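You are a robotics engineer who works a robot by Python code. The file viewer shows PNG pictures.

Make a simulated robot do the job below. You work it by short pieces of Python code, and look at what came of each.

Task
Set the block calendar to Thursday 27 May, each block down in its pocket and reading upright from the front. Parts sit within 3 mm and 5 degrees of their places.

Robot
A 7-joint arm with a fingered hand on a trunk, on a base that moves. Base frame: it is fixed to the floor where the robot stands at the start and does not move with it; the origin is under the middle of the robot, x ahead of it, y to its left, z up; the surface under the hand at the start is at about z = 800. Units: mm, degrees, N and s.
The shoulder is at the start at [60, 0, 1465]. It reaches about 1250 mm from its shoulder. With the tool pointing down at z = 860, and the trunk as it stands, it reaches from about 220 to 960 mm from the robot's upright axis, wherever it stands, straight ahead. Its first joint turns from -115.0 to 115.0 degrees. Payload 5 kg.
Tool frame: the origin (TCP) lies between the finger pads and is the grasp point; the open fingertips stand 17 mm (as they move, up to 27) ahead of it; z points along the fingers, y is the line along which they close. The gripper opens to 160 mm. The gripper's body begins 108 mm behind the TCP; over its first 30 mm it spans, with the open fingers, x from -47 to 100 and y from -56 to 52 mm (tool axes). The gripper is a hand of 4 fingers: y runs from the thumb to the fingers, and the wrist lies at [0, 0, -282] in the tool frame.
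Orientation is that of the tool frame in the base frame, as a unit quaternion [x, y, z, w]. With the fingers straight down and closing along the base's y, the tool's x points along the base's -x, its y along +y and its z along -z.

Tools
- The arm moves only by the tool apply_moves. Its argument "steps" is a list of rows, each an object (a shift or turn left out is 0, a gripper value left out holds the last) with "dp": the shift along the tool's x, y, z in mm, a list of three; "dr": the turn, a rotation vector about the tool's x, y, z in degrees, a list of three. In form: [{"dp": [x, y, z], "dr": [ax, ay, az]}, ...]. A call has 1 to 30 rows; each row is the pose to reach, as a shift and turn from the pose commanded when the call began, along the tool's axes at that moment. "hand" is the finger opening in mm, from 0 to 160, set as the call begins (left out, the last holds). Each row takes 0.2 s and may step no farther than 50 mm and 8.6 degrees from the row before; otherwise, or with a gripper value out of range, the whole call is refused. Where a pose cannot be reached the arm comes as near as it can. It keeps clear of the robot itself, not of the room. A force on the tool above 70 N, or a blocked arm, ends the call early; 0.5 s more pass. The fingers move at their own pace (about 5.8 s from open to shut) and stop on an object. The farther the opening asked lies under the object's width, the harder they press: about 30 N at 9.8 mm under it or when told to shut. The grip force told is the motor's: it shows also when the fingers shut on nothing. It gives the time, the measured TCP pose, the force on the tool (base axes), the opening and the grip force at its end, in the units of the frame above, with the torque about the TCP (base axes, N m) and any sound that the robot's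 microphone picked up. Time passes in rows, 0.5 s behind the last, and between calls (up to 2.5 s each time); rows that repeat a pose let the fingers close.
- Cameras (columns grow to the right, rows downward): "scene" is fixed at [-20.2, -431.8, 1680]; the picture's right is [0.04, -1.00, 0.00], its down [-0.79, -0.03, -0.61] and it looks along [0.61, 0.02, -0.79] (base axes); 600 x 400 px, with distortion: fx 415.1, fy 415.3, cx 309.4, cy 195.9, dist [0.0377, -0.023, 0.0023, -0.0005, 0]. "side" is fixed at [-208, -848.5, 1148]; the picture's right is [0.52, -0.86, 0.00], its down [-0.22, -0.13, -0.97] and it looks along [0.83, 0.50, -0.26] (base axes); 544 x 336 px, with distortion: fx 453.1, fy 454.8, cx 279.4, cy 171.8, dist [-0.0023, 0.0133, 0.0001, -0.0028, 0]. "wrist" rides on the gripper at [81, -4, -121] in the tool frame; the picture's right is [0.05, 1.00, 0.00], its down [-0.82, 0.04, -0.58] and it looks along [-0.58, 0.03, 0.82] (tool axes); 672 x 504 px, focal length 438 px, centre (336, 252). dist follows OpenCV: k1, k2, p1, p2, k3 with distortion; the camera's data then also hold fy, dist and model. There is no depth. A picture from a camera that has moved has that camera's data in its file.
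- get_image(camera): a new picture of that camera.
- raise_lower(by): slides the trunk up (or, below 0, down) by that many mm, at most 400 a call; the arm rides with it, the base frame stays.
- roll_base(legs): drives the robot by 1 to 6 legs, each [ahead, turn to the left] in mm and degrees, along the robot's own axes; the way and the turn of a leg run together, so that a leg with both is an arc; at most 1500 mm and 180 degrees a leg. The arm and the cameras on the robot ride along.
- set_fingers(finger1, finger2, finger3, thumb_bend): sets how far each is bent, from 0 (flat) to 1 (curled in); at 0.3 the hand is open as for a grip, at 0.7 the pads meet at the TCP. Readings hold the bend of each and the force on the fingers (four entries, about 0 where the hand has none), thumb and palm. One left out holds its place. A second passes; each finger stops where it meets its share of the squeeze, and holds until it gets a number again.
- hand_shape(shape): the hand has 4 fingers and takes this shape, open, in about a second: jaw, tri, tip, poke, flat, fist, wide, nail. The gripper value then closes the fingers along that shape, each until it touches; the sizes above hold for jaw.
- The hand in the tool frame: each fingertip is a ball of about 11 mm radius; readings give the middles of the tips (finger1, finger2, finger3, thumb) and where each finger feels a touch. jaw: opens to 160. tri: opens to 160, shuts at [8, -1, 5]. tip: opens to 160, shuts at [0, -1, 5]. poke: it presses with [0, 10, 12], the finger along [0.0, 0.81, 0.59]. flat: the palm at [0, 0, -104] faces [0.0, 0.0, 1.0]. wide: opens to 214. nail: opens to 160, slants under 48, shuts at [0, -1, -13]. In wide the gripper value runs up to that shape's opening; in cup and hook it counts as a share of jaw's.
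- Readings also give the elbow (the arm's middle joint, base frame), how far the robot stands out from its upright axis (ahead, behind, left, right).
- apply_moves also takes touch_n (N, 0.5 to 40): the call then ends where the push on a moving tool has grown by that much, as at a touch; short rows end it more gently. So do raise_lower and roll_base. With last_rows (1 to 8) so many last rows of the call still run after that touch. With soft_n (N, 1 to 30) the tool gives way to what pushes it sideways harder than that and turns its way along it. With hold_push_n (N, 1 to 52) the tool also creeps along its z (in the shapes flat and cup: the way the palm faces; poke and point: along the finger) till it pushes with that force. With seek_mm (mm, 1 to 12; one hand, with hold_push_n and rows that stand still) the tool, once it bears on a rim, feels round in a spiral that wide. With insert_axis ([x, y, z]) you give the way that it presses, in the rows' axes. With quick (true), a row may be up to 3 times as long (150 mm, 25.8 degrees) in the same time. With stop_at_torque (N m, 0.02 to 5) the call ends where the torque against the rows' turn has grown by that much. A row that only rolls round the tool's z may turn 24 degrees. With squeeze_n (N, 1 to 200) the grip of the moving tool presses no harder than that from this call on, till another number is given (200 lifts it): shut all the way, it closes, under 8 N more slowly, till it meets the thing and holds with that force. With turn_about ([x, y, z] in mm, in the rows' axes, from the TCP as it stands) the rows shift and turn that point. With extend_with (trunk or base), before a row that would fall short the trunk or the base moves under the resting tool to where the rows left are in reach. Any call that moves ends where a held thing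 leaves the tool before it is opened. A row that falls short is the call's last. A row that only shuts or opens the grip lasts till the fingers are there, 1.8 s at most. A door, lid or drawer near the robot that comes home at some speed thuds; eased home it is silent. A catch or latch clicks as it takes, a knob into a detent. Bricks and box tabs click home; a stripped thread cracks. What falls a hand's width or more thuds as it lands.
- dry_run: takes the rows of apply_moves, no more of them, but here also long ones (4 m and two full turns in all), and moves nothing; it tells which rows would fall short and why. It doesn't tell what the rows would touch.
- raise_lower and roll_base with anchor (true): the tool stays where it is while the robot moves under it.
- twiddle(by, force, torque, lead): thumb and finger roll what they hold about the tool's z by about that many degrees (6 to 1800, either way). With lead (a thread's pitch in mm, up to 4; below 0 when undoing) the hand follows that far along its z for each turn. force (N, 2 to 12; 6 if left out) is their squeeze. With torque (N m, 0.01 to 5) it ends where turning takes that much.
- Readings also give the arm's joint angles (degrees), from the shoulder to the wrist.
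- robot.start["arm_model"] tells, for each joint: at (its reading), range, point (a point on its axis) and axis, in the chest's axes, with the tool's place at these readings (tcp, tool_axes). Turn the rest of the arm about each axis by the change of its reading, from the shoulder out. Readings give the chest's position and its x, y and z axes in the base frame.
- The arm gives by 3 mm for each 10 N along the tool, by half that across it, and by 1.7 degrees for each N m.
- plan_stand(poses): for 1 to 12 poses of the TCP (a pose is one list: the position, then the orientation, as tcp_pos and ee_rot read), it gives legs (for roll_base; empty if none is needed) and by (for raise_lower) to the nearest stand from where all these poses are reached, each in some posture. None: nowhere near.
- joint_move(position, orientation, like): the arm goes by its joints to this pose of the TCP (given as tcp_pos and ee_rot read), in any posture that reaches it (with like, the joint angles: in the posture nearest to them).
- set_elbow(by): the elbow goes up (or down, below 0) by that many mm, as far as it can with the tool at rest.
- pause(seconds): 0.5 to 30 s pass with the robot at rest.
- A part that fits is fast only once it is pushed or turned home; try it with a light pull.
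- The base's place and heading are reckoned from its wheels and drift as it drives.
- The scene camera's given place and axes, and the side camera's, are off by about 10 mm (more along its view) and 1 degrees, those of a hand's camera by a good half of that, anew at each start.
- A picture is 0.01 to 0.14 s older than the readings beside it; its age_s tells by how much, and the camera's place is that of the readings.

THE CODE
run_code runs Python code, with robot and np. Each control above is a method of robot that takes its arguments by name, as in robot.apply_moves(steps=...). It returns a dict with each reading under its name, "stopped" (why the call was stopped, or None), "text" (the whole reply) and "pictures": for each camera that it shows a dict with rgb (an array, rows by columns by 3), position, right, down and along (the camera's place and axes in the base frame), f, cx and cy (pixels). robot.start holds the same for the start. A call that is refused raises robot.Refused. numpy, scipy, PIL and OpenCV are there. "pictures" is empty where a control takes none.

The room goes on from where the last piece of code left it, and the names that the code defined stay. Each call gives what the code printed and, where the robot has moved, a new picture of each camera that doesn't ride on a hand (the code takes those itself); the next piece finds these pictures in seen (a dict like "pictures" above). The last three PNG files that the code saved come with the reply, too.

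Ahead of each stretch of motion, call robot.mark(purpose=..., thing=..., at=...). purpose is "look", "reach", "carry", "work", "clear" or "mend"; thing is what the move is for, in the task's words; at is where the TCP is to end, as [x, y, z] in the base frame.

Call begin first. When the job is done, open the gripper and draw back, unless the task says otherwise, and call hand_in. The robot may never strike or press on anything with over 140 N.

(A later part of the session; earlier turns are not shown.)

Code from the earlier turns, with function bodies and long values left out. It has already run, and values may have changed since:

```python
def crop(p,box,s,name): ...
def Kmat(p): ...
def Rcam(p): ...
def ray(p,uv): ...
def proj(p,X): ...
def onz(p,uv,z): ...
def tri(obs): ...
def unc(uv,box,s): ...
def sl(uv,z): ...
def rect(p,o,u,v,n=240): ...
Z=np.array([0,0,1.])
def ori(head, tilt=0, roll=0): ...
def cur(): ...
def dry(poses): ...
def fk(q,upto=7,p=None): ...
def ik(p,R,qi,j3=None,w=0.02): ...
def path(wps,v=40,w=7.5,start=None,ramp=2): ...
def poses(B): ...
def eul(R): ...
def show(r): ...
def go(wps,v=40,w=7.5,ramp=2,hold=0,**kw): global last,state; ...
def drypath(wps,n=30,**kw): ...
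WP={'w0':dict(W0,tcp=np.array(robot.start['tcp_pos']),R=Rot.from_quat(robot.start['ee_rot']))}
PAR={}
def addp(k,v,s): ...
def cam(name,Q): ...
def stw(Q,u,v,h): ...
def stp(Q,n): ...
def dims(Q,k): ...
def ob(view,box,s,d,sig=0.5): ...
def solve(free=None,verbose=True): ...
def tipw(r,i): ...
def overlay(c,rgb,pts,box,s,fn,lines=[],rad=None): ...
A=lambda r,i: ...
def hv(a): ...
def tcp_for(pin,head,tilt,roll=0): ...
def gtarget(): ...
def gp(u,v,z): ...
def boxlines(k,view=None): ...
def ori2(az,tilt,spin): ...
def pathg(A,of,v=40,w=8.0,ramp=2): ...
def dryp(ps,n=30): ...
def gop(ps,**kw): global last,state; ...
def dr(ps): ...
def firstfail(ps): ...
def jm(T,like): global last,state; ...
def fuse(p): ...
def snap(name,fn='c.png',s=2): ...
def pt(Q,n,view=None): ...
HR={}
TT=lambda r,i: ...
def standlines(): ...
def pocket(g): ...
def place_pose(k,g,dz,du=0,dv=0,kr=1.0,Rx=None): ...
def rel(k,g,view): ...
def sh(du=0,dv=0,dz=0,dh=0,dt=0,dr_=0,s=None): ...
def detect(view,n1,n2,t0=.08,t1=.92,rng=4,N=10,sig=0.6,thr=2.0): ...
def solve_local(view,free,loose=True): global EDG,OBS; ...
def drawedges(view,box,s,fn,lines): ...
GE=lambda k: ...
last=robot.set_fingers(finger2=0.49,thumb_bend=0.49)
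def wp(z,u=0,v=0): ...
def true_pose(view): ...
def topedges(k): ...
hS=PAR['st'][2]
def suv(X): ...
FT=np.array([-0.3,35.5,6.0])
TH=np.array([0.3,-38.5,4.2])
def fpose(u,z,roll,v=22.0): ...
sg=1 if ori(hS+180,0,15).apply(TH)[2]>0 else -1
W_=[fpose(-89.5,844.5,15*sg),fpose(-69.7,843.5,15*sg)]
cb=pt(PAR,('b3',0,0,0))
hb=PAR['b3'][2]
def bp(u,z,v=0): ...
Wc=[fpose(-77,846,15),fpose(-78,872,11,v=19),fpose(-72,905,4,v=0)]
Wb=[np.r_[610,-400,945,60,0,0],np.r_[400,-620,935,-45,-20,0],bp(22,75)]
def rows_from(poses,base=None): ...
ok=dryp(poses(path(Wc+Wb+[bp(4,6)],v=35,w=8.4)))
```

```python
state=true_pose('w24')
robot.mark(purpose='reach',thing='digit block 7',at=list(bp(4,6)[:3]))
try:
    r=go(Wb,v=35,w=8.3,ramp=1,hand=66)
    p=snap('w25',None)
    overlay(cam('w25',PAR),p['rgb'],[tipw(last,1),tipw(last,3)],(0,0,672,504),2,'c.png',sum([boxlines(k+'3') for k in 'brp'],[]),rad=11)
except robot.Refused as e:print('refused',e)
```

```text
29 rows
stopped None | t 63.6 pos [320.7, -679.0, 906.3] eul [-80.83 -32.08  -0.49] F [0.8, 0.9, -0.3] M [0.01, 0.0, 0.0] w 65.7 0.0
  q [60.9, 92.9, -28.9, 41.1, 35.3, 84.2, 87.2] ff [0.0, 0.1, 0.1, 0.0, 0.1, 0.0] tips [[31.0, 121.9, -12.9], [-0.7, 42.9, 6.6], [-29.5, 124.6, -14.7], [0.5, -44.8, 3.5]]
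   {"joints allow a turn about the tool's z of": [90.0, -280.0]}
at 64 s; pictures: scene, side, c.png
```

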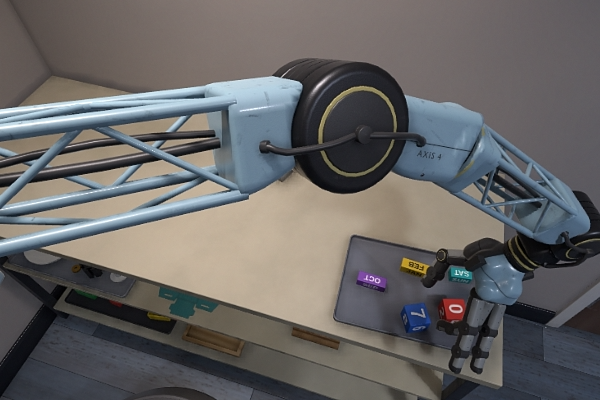

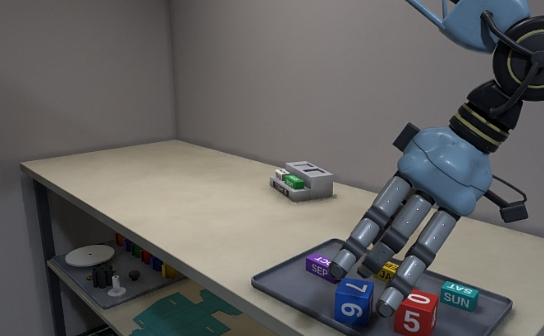

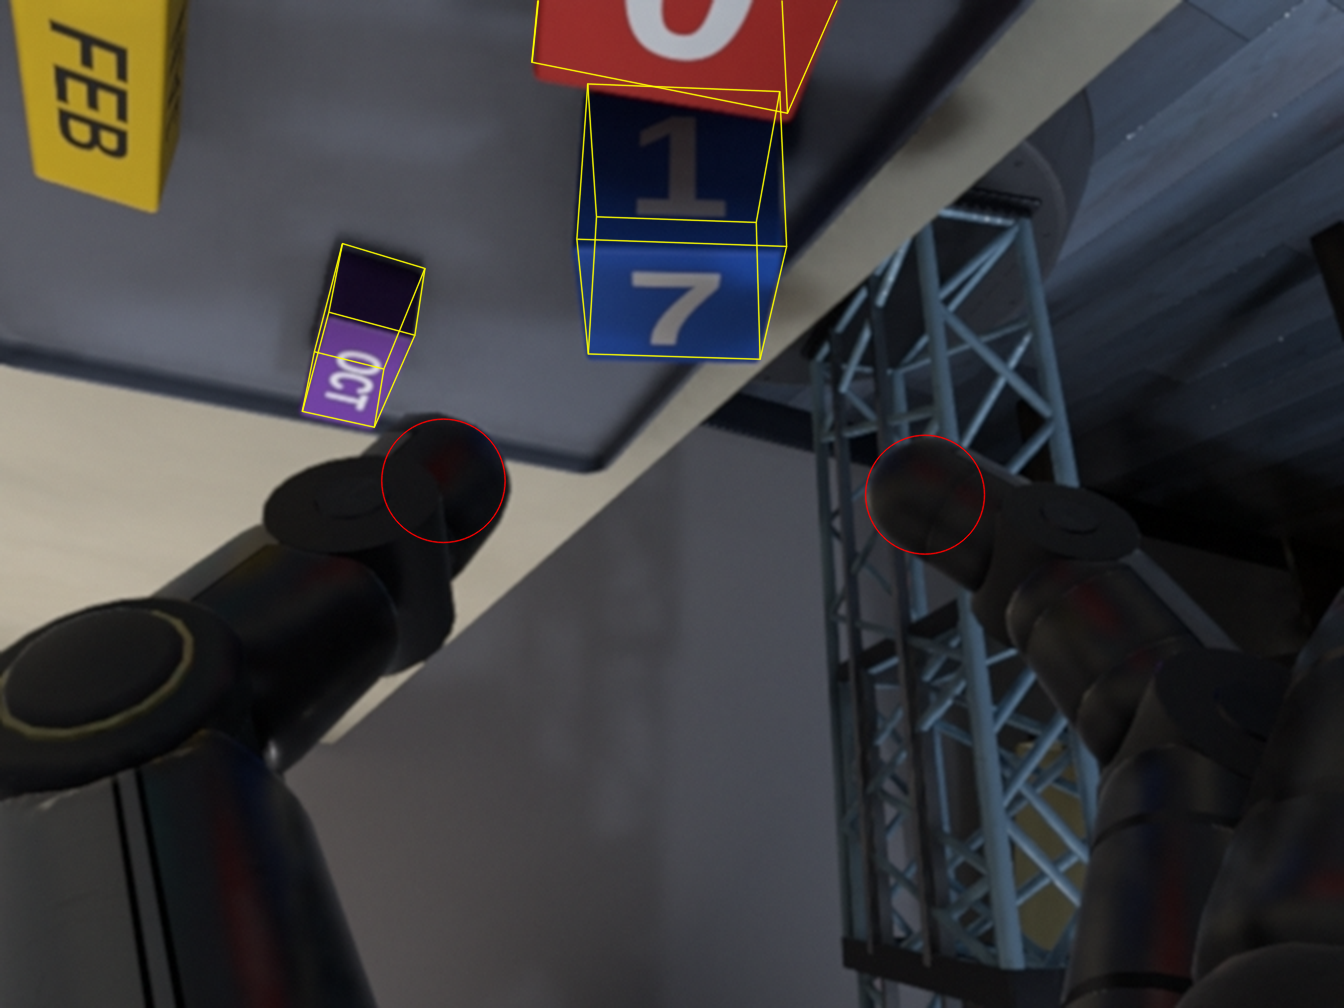

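```python
ob('w25',(0,0),2,[(('b3',1,1,1),(572,242)),(('b3',1,-1,1),(787,250)),(('b3',-1,1,1),(585,358)),(('b3',-1,-1,1),(760,363)),(('r3',-1,1,1),(531,77)),(('r3',-1,-1,1),(790,123)),(('y3',-1,-1,1),(35,176)),(('y3',1,-1,1),(157,214)),(('p3',-1,1,1),(327,314)),(('p3',-1,-1,1),(302,413))],0.7)
solve(['b3','r3','y3','p3','ew25','ew14','ew15','W','z','bd'])
state=true_pose('w25')
cb=pt(PAR,('b3',0,0,0));hb=PAR['b3'][2]
T=bp(4,6);print(state,T)
r=go([bp(10,35),T],v=16,ramp=2)
p=snap('w26',None)
overlay(cam('w26',PAR),p['rgb'],[tipw(last,1),tipw(last,3)],(0,0,672,504),2,'c.png',sum([boxlines(k+'3') for k in 'br'],[]),rad=11)
```

```text
D pts rms 0.45 max 1.6
S pts rms 0.32 max 1.05
w1 pts rms 0.34 max 1.42
w10 pts rms 0.41 max 1.46
w13 pts rms 0.5 max 1.7
w14 pts rms 0.73 max 2.33
w15 edge rms 0.48
w19 pts rms 0.56 max 1.67
w2 pts rms 0.69 max 2.19
w20 pts rms 0.46 max 0.85
w20 edge rms 0.51
w21 pts rms 0.46 max 0.85
w21 edge rms 0.38
w25 pts rms 0.76 max 1.34
w3 pts rms 1.02 max 2.89
w4 pts rms 0.72 max 2.17
w7 pts rms 0.71 max 1.66
w8 pts rms 0.76 max 1.42
w9 pts rms 0.52 max 1.96
W [-3.7  -4.24 -9.74  0.02  0.03  0.38] +- [0.07 0.06 0.07 0.02 0.02 0.02]
z [802.73   0.55] +- [0.04 0.09]
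bd [43.53 23.3  63.85 45.94] +- [0.1  0.05 0.07 0.11]
b3 [ 319.3  -654.05  -80.47] +- [0.15 0.19 0.27]
r3 [ 333.41 -733.59  -90.38] +- [0.24 0.28 0.5 ]
p3 [ 403.81 -568.69  164.09] +- [0.11 0.08 0.16]
y3 [ 439.94 -671.38  162.26] +- [0.15 0.15 0.22]
[ 320.81 -678.51  905.31  -80.89  -32.01   -0.5 ] [ 319.43 -660.88  835.45  -80.47  -32.      0.  ]
7 rows
stopped None | t 65.4 pos [318.5, -659.4, 835.3] eul [-80.44 -32.12   0.22] F [0.6, 0.4, 0.1] M [-0.01, 0.01, -0.01] w 65.7 0.1
  q [61.9, 99.3, -27.7, 36.0, 35.6, 81.9, 87.9] ff [0.0, 0.0, 0.0, 0.0, 0.0, 0.0] tips [[31.0, 121.9, -12.9], [-0.7, 42.9, 6.6], [-29.5, 124.6, -14.7], [0.5, -44.8, 3.5]]
   {"joints allow a turn about the tool's z of": [90.0, -270.0]}
at 65 s; pictures: scene, side, c.png
```

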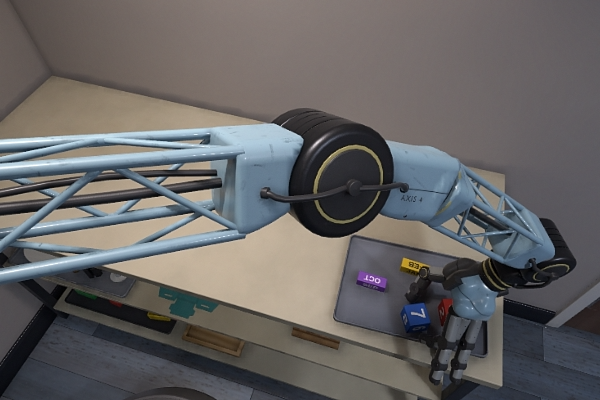

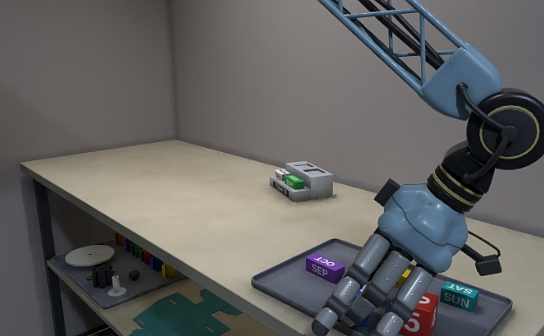

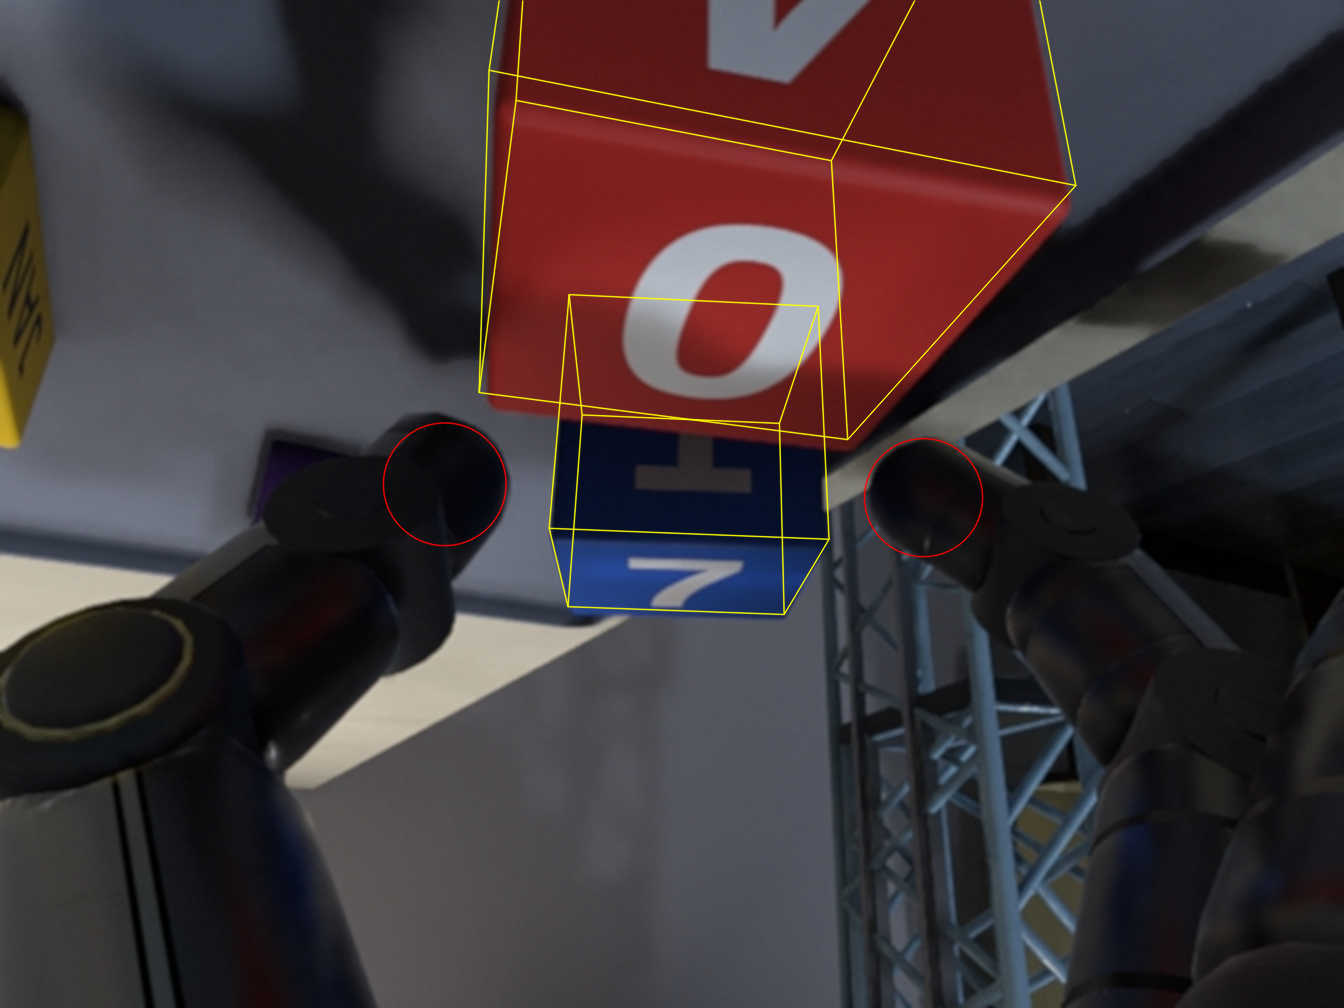

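```python
r=go([state],hold=3,hand=30,squeeze_n=13)
snap('w27','a.png',1)
c2=pocket('c2');pinf=c2+Z*(21.75-5.4+4)-6*hv(hS)
Tf=tcp_for(pinf,hS,58);Tp=tcp_for(pinf+Z*30,hS,58)
for mid in [(560,-520,960,-58,15),(520,-540,960,-70,15),(520,-540,960,-85,20),(600,-480,960,-45,10)]:
    W_=[state+[0,0,55,0,2,0],mid,Tp+np.r_[-25*hv(hS)+25*Z,-1,-3,0],Tp]
    print(mid,end=' ');dryp(poses(path(W_+[Tf,Tf+np.r_[-30*hv(hS)+50*Z,0,0,0]],v=35)))
```

```text
4 rows
stopped None | t 67.5 pos [318.4, -659.9, 835.4] eul [-80.26 -32.04   0.18] F [-0.3, 1.0, 0.6] M [0.0, 0.0, 0.04] w 40.4 12.8
  q [61.9, 99.3, -27.7, 36.0, 35.6, 81.9, 87.9] ff [0.0, 11.3, 0.1, 0.1, 11.4, 0.1] tips [[30.2, 98.6, 3.0], [0.3, 29.6, 5.9], [-30.8, 101.4, 1.7], [-0.5, -31.7, 4.3]]
   {'mean force': [0.06, 0.16, -0.01], 'touch': [None, [-0.2, 22.5, 6.6], None, [-0.4, -21.2, 3.1]], "joints allow a turn about the tool's z of": [90.0, -270.0]}
(560, -520, 960, -58, 15) 24 every row is in reach
fingertips at the last pose, as now bent (base frame): [[703.0, -423.0, 959.0], [732.0, -358.0, 933.0], [675.0, -406.0, 909.0], [766.0, -307.0, 934.0]]
(520, -540, 960, -70, 15) 24 every row is in reach
fingertips at the last pose, as now bent (base frame): [[703.0, -423.0, 959.0], [732.0, -358.0, 933.0], [675.0, -406.0, 909.0], [766.0, -307.0, 934.0]]
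(520, -540, 960, -85, 20) 24 every row is in reach
fingertips at the last pose, as now bent (base frame): [[703.0, -423.0, 959.0], [732.0, -358.0, 933.0], [675.0, -406.0, 909.0], [766.0, -307.0, 934.0]]
(600, -480, 960, -45, 10) 24 every row is in reach
fingertips at the last pose, as now bent (base frame): [[703.0, -423.0, 959.0], [732.0, -358.0, 933.0], [675.0, -406.0, 909.0], [766.0, -307.0, 934.0]]
at 67 s; pictures: scene, side, a.png
```

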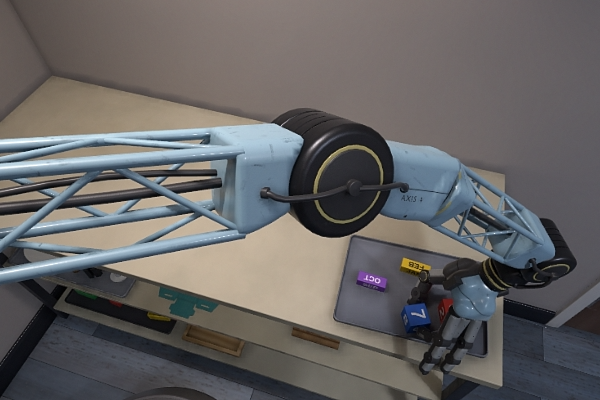

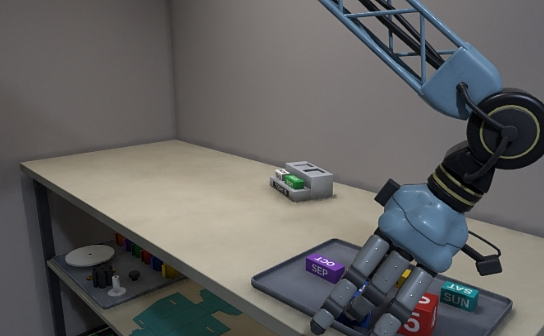

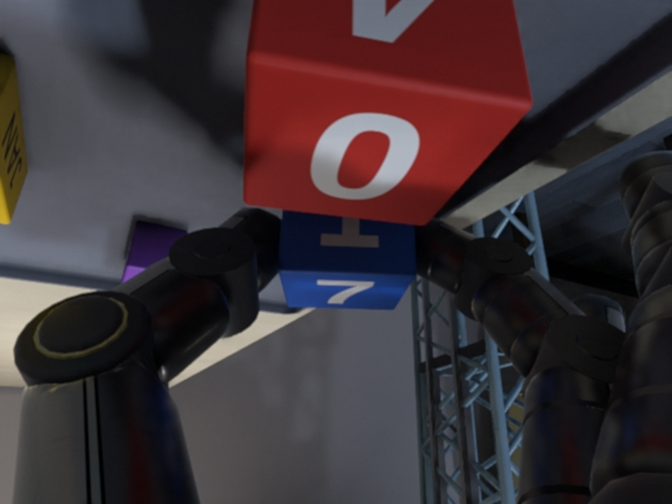

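```python
robot.mark(purpose='carry',thing='digit block 7',at=list(Tf[:3]))
Tp=tcp_for(pinf+Z*22,hS,58)
W_=[state+[0,0,55,0,2,0],(560,-520,960,-58,15),Tp+np.r_[-22*hv(hS)+30*Z,-1,-3,0],Tp]
r=go(W_,v=35,ramp=3)
snap('w28')
```

```text
22 rows
stopped None | t 72.4 pos [769.8, -348.4, 908.3] eul [-34.91  58.16   0.24] F [-0.1, 0.7, -0.6] M [-0.01, -0.01, 0.03] w 39.9 12.8
  q [42.3, 82.9, 22.0, 99.2, 8.8, -60.7, 64.9] ff [0.0, 11.3, 0.0, 0.0, 11.4, 0.1] tips [[30.0, 93.4, 3.9], [0.3, 29.6, 5.9], [-29.5, 96.8, 3.8], [-0.5, -31.7, 4.3]]
   {'touch': [None, [0.5, 21.6, 5.8], None, [0.6, -22.4, 4.3]], "joints allow a turn about the tool's z of": [110.0, -230.0]}
at 72 s; pictures: scene, side, c.png
```

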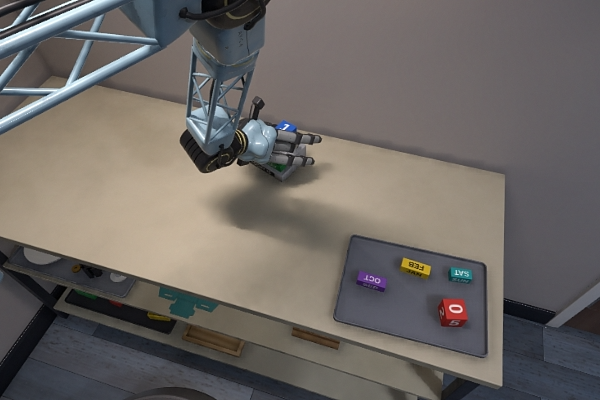

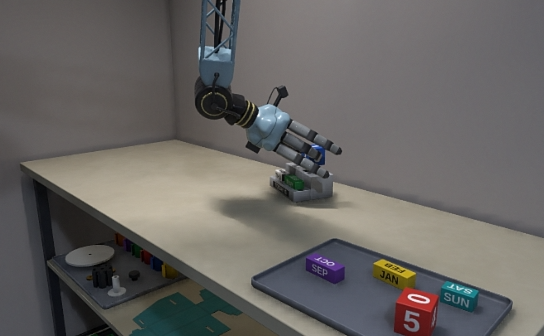

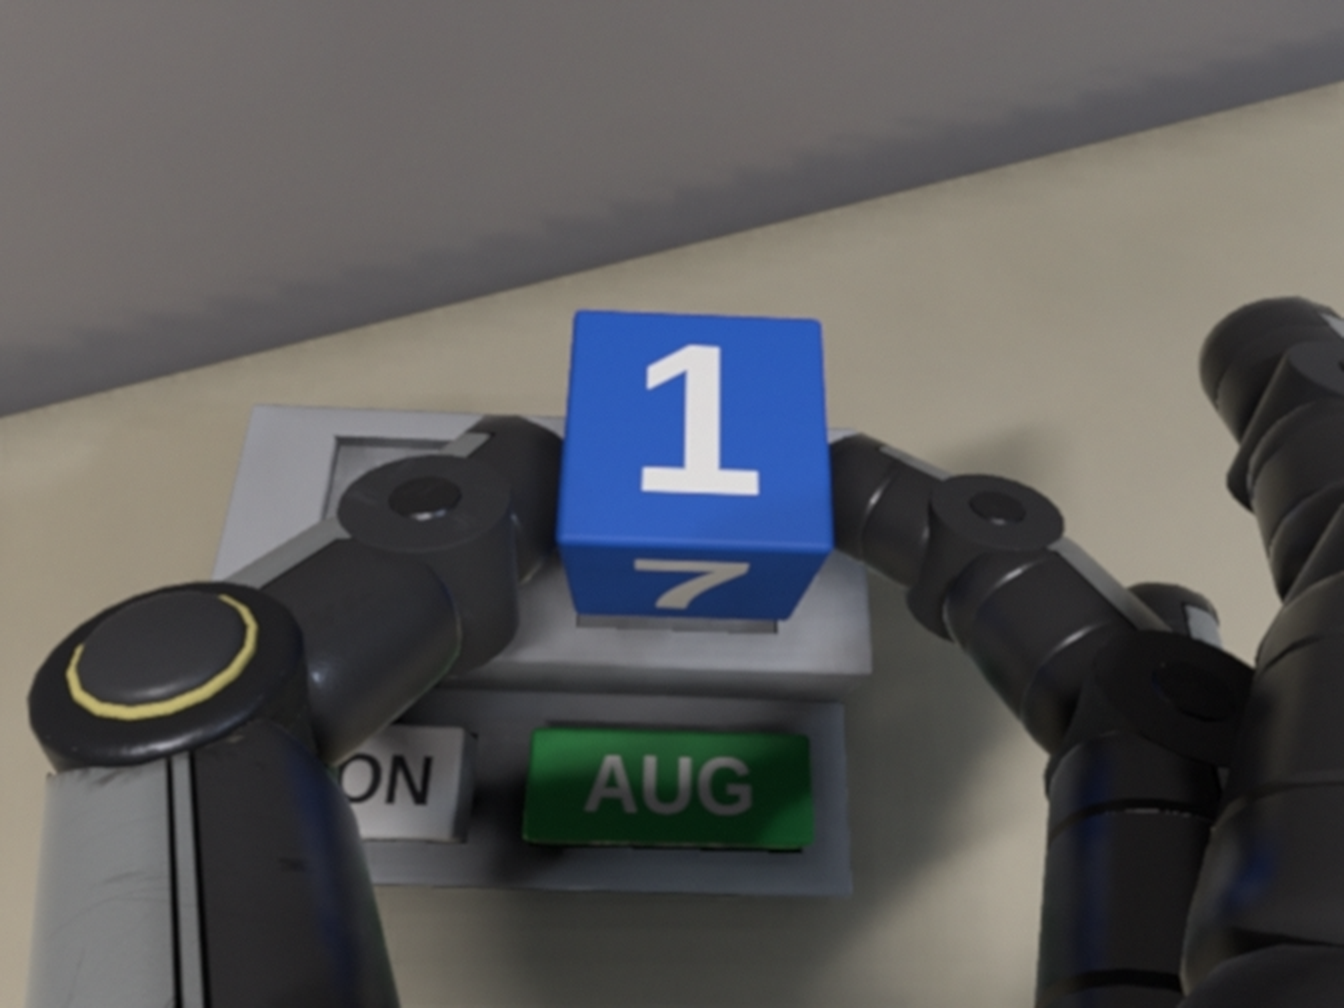

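```python
HR['bH']=ori(0,58).inv()
x0=ori(*true_pose('w27')[3:]).inv().apply(cb-true_pose('w27')[:3]);print('from the pick',x0)
addp('bH',np.r_[x0,0,0,0],[1.2,1.5,1.2,.5,1,.7])
k='bH';a=.988
BE=[((k,a,1,a),(k,a,-1,a)),((k,-1,1,.96),(k,-1,-1,.96)),((k,1,.995,.98),(k,-1,.995,.98)),((k,1,-.995,.98),(k,-1,-.995,.98)),((k,-a,1,-a),(k,-a,-1,-a)),((k,-a,a,1),(k,-a,a,-1),.2,.9),((k,-a,-a,1),(k,-a,-a,-1),.2,.9)]
SE3=[('up.BL','up.BR',.03,.35),('up.FL','up.BL',.4,.95),('up.FR','up.BR',.03,.35),('lo.FL','lo.FR',.3,.95),('lo.FR','lo.BR'),('c1.BL','c1.BR',.05,.5),('c2.FL','c2.FR')]
ob('w28',(0,0),2,[('up.BL',(253,405)),('c1.BL',(334,435)),('up.FR',(872,674)),('lo.FR',(852,895)),('lo.BR',(844,701)),('c2.FL',(577,626)),('c2.FR',(779,634))],0.6)
solve_local('w28',['ew28'])
for rng in(6,2):
    for e in BE:detect('w28',*e,rng=rng,N=6)
    for e in SE3:detect('w28',*e,rng=2,N=6)
    solve_local('w28',['ew28','bH'])
print(PAR['ew28']);d=rel('bH','c2','w28')
drawedges('w28',(100,140,460,460),3,'c.png',standlines()+boxlines('bH','w28'))
```

```text
from the pick [ 0.43 -1.53 11.57]
w28 pts rms 0.38 max 0.89
w28 pts rms 0.49 max 0.97
w28 edge rms 0.65
bH [-1.17 -0.21 10.86 -0.17 -0.1  -0.02] +- [0.14 0.09 0.18 0.28 0.17 0.21]
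w28 pts rms 0.49 max 0.97
w28 edge rms 0.43
bH [-1.18 -0.22 10.8  -0.09 -0.08  0.07] +- [0.14 0.08 0.18 0.25 0.17 0.22]
[ 0.21 -0.1  -1.4   0.07  0.12 -0.  ]
bottom centre (right,back,up) [-0.21 -3.69 20.02] yaw 0.36 right end up -0.17 back up 0.15
at 72 s; pictures: c.png
```

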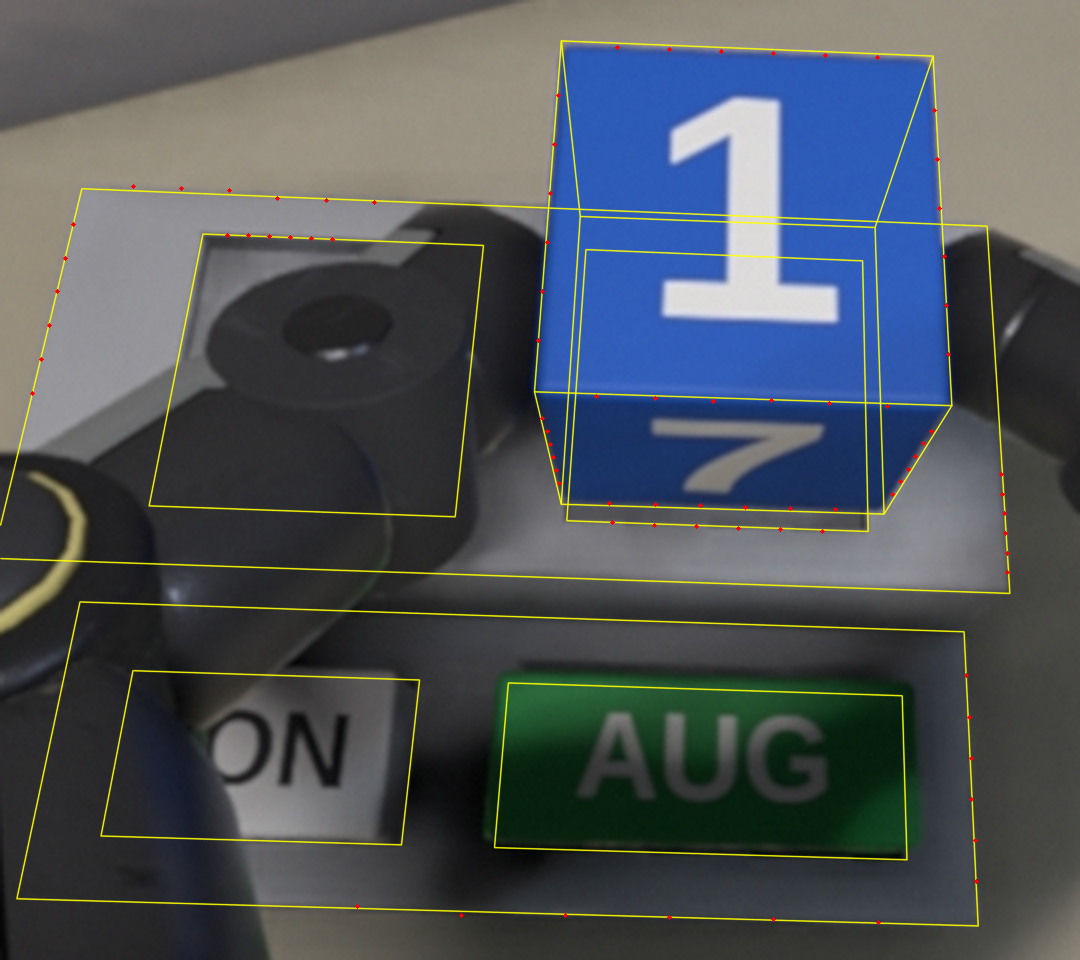

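```python
state=true_pose('w28')
r=go([sh(-d[0],-d[1],-d[2]+3,-.3,-.1,-.1)],v=6,ramp=1)
def refit(view,k,g,BE,SE,box=(100,140,460,460)):
    for rng in(5,2):
        for e in BE:detect(view,*e,rng=2,N=6)
        for e in SE:detect(view,*e,rng=rng,N=6)
        solve_local(view,['e'+view,k])
    d=rel(k,g,view);drawedges(view,box,3,'c.png',standlines()+boxlines(k,view));return d
snap('w29',None)
SE4=SE3[:-1]+[('up.FL','up.FR',.6,.97)]
d=refit('w29','bH','c2',BE,SE3[:-1])
crop(WP['w29'],(250,230,450,360),6,'b.png')
```

```text
4 rows
stopped None | t 73.6 pos [772.3, -351.6, 890.3] eul [-35.6   58.13   0.2 ] F [0.7, -0.6, -1.1] M [-0.03, -0.03, -0.01] w 39.9 13.0
  q [41.9, 84.9, 21.8, 97.0, 8.9, -60.4, 65.0] ff [0.0, 11.4, 0.0, 0.0, 11.5, 0.0] tips [[30.0, 93.4, 3.9], [0.3, 29.6, 5.9], [-29.5, 96.8, 3.8], [-0.5, -31.7, 4.3]]
   {'touch': [None, [0.1, 21.9, 6.0], None, [-0.2, -22.2, 3.8]], "joints allow a turn about the tool's z of": [100.0, -220.0]}
w29 edge rms 0.4
bH [-1.12 -0.26 10.71 -0.   -0.08  0.07] +- [0.14 0.08 0.18 0.26 0.16 0.22]
w29 edge rms 0.39
bH [-1.1  -0.29 10.68  0.11 -0.06  0.09] +- [0.14 0.09 0.19 0.27 0.16 0.22]
bottom centre (right,back,up) [ 0.58 -0.8   3.01] yaw -0.26 right end up -0.35 back up 0.26
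at 74 s; pictures: scene, side, c.png, b.png
```

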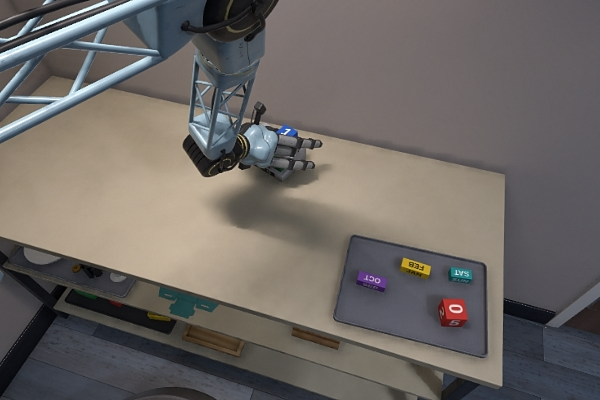

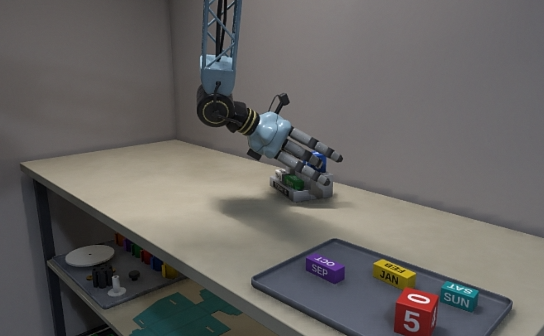

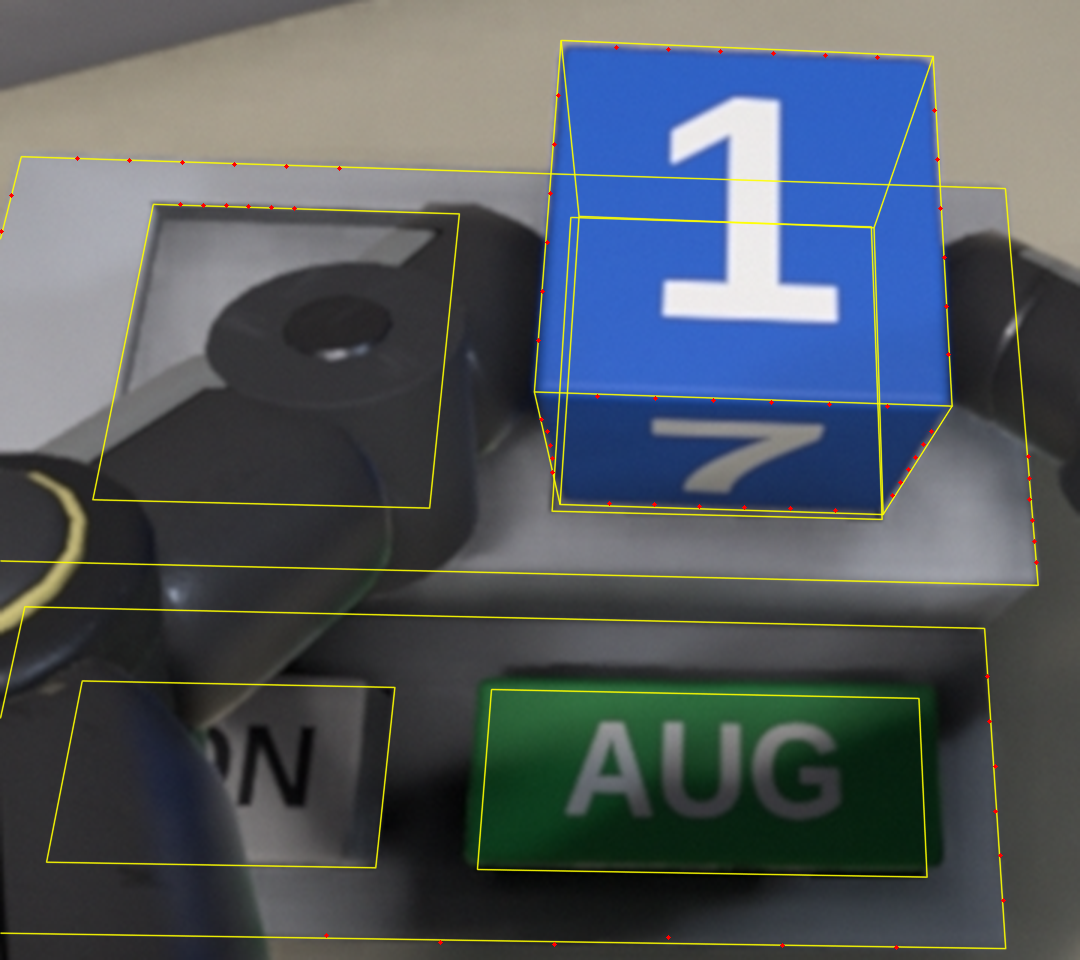

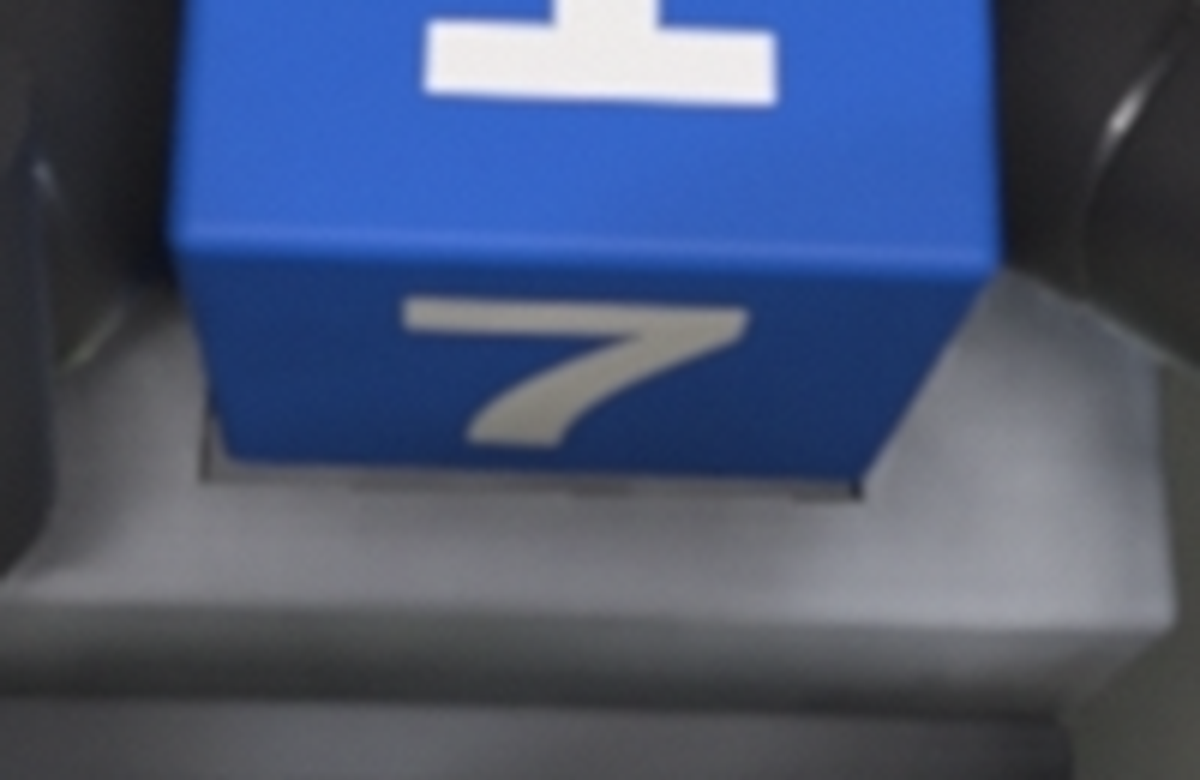

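```python
state=true_pose('w29')
r=go([sh(-.6,.6,-1.5,.2),sh(-.6,.6,-9.3,.2)],v=1.7,ramp=0,touch_n=3)
snap('w30',None)
d=refit('w30','bH','c2',[e for i,e in enumerate(BE) if i<4]+[BE[5][:2]+(.15,.7),BE[6][:2]+(.15,.7)],SE3[:-1])
crop(WP['w30'],(250,230,450,360),6,'b.png')
```

```text
6 rows
stopped stopped in row 6: the force on the tool changed by as much as was asked; the commanded pose now lies on the row's line, as far along as the tool got | t 75.8 pos [773.5, -350.0, 882.2] eul [-34.99  58.     0.24] F [1.1, -0.2, 1.3] M [0.07, 0.0, 0.01] w 39.9 13.4
  q [41.9, 85.7, 21.6, 96.0, 8.0, -60.1, 65.2] ff [0.1, 11.3, 0.0, 0.0, 11.7, 0.0] tips [[30.0, 93.4, 3.9], [0.3, 29.6, 5.9], [-29.5, 96.8, 3.8], [-0.5, -31.7, 4.3]]
   {'touch': [None, [-0.1, 22.5, 5.8], None, [-0.1, -22.1, 4.5]], "joints allow a turn about the tool's z of": [100.0, -220.0], 'stopped in row 6': "the force on the tool changed by as much as was asked; the commanded pose now lies on the row's line, as far along as the tool got"}
w30 edge rms 0.48
bH [-1.07 -0.27 10.58  0.02  0.39  0.07] +- [0.14 0.1  0.22 0.31 0.28 0.23]
w30 edge rms 0.32
bH [-1.07 -0.27 10.59  0.02  0.4   0.07] +- [0.14 0.1  0.22 0.31 0.28 0.23]
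bottom centre (right,back,up) [-0.29  0.03 -5.23] yaw 0.33 right end up -0.26 back up -0.23
at 76 s; pictures: scene, side, c.png, b.png
```

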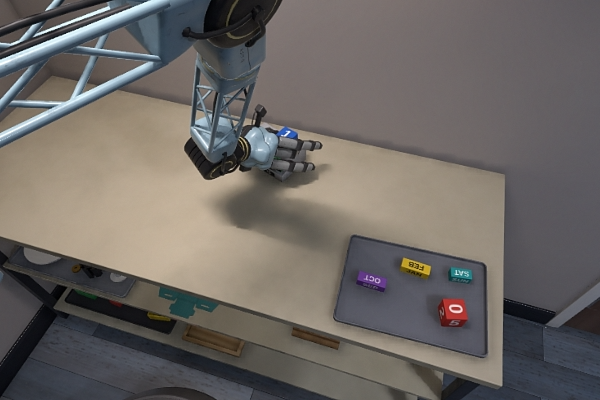

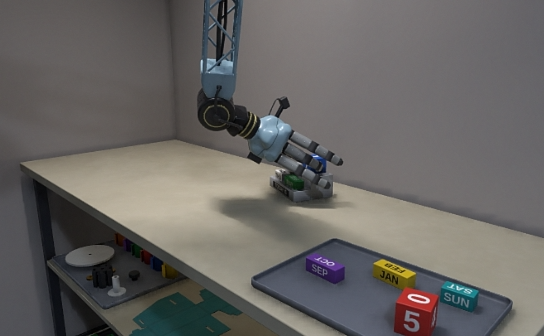

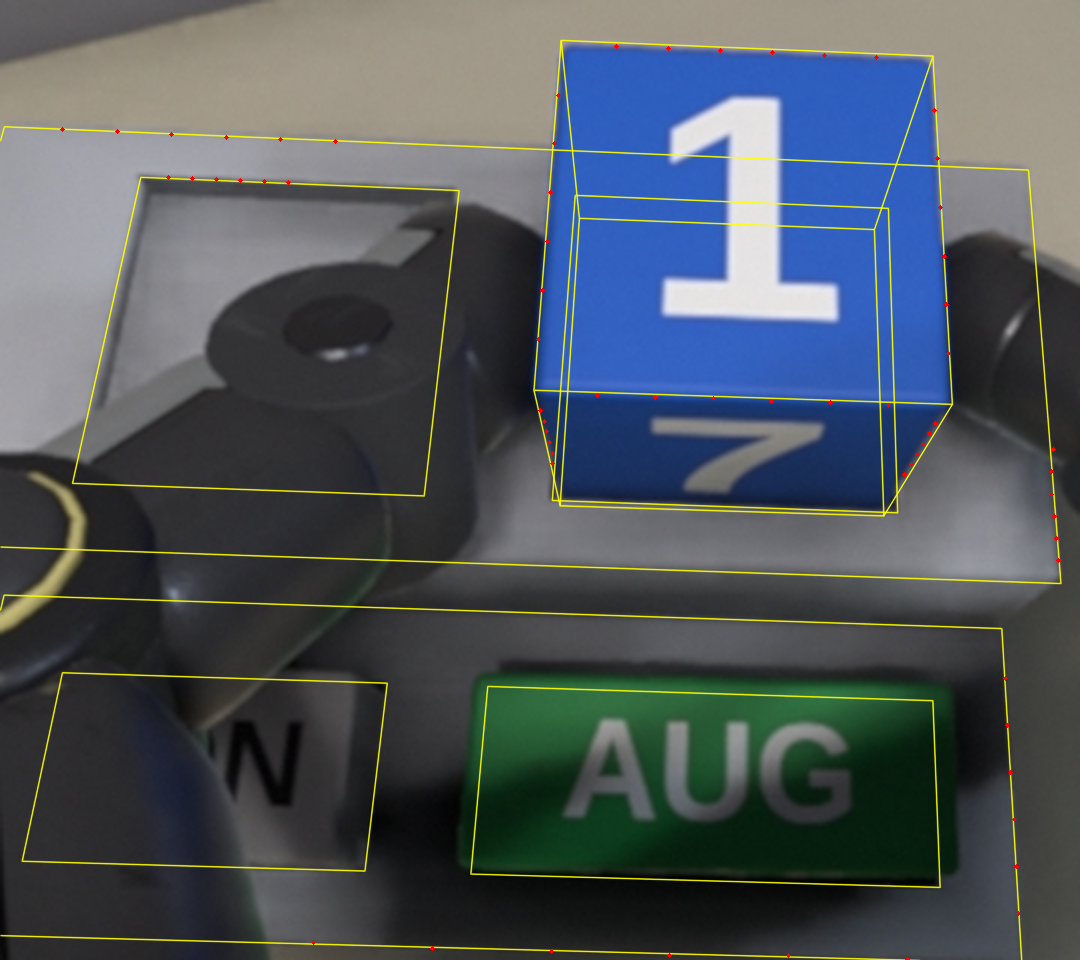

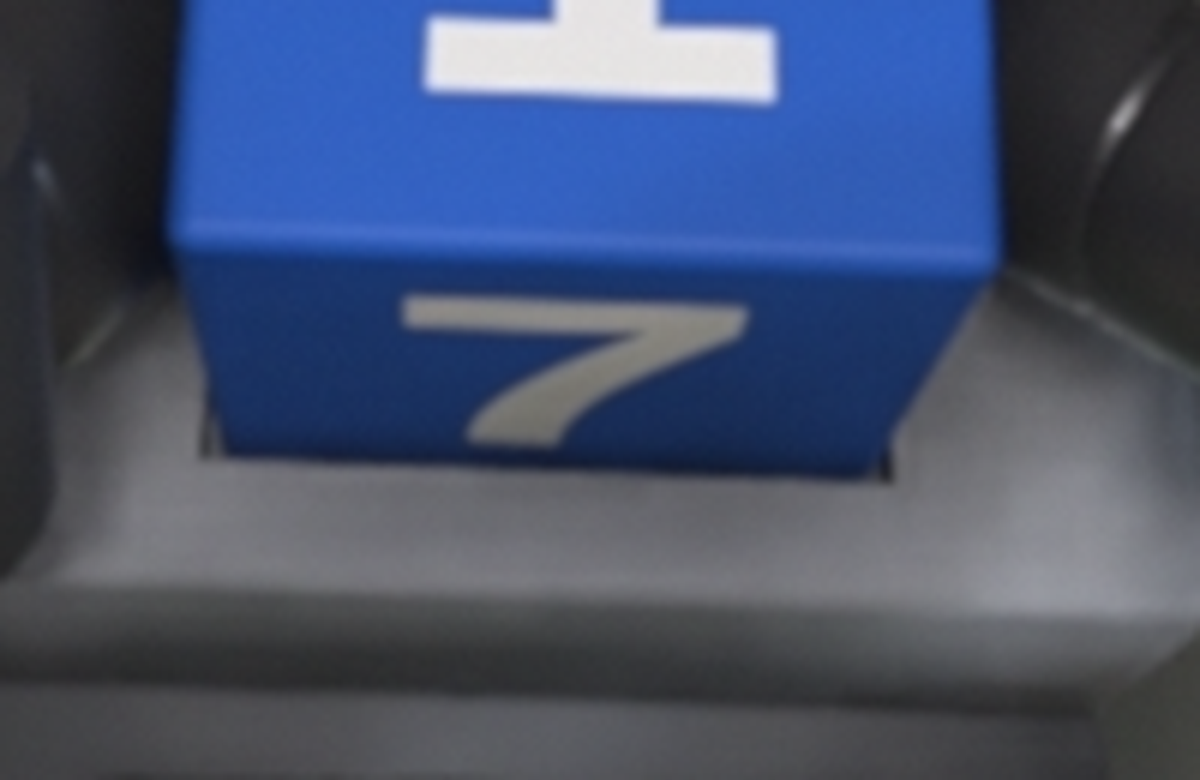

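```python
state=true_pose('w30')
cr=pt(PAR,('r3',0,0,0));hr=PAR['r3'][2]+270
def rp(z):return tcp_for(cr+Z*z,hr,0)
Wc=[sh(0,-8,22),sh(0,-40,60)]
Wr=[np.r_[560,-500,950,60,18,0],rp(105)+[25,25,0,-25,0,0],rp(50)]
c1=pocket('c1');Tr=tcp_for(c1+Z*(21.75-5.4+8),hS+270,0)
ok=dryp(poses(path(Wc+Wr+[rp(8),rp(80),np.r_[580,-450,960,205,0,0],Tr+[0,0,60,0,0,0],Tr],v=35,w=8.4)))
robot.mark(purpose='clear',thing='digit block 7',at=list(Wc[-1][:3]))
r=go([state],hold=1,hand=66)
if max(r['finger forces'])<0.5:
    r=go(Wc,v=22)
    snap('w31','b.png')
    print(len(path(Wr,v=35,w=8.4,ramp=1)))
    if ok:
        robot.mark(purpose='reach',thing='digit block 2',at=list(rp(8)[:3]))
        r=go(Wr,v=35,w=8.4,ramp=1)
        p=snap('w32',None)
        overlay(cam('w32',PAR),p['rgb'],[tipw(last,1),tipw(last,3)],(0,0,672,504),2,'c.png',sum([boxlines(k+'3') for k in 'ryp'],[]),rad=11)
```

```text
56 every row is in reach
fingertips at the last pose, as now bent (base frame): [[721.0, -274.0, 885.0], [791.0, -287.0, 883.0], [753.0, -223.0, 885.0], [841.0, -323.0, 885.0]]
2 rows
stopped None | t 77.7 pos [773.5, -350.1, 881.9] eul [-34.99  58.     0.24] F [0.0, -0.3, -0.7] M [0.0, 0.01, 0.01] w 65.9 0.1
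  q [41.9, 85.8, 21.6, 96.0, 8.1, -60.1, 65.1] ff [0.0, 0.1, 0.1, 0.0, 0.0, 0.1] tips [[29.8, 123.9, -13.6], [-0.5, 42.7, 6.6], [-30.0, 123.1, -14.0], [-0.4, -46.0, 3.9]]
   {'mean force': [0.19, 0.32, 0.52], "joints allow a turn about the tool's z of": [100.0, -220.0]}
6 rows
stopped None | t 79.4 pos [740.2, -326.7, 943.0] eul [-34.99  58.     0.24] F [0.0, 0.1, 0.1] M [0.02, 0.01, -0.02] w 66.0 0.1
  q [43.0, 79.0, 22.7, 107.2, 9.6, -64.7, 65.2] ff [0.1, 0.0, 0.0, 0.0, 0.0, 0.0] tips [[30.1, 122.4, -12.7], [-0.5, 42.7, 6.6], [-29.9, 124.1, -14.4], [-0.4, -46.0, 3.9]]
   {"joints allow a turn about the tool's z of": [120.0, -240.0]}
28
28 rows
stopped None | t 85.5 pos [332.1, -730.9, 881.8] eul [179.54   0.23  -0.34] F [0.6, -0.4, -0.5] M [-0.01, 0.01, -0.01] w 66.5 0.1
  q [98.4, 92.9, 54.8, 69.8, -79.3, 56.4, -120.4] ff [0.0, 0.0, 0.0, 0.0, 0.0, 0.0] tips [[30.1, 122.4, -12.7], [-0.5, 42.7, 6.6], [-29.3, 125.0, -14.1], [-0.4, -46.0, 3.9]]
   {"joints allow a turn about the tool's z of": [360.0, -50.0]}
at 85 s; pictures: scene, side, b.png, c.png
```

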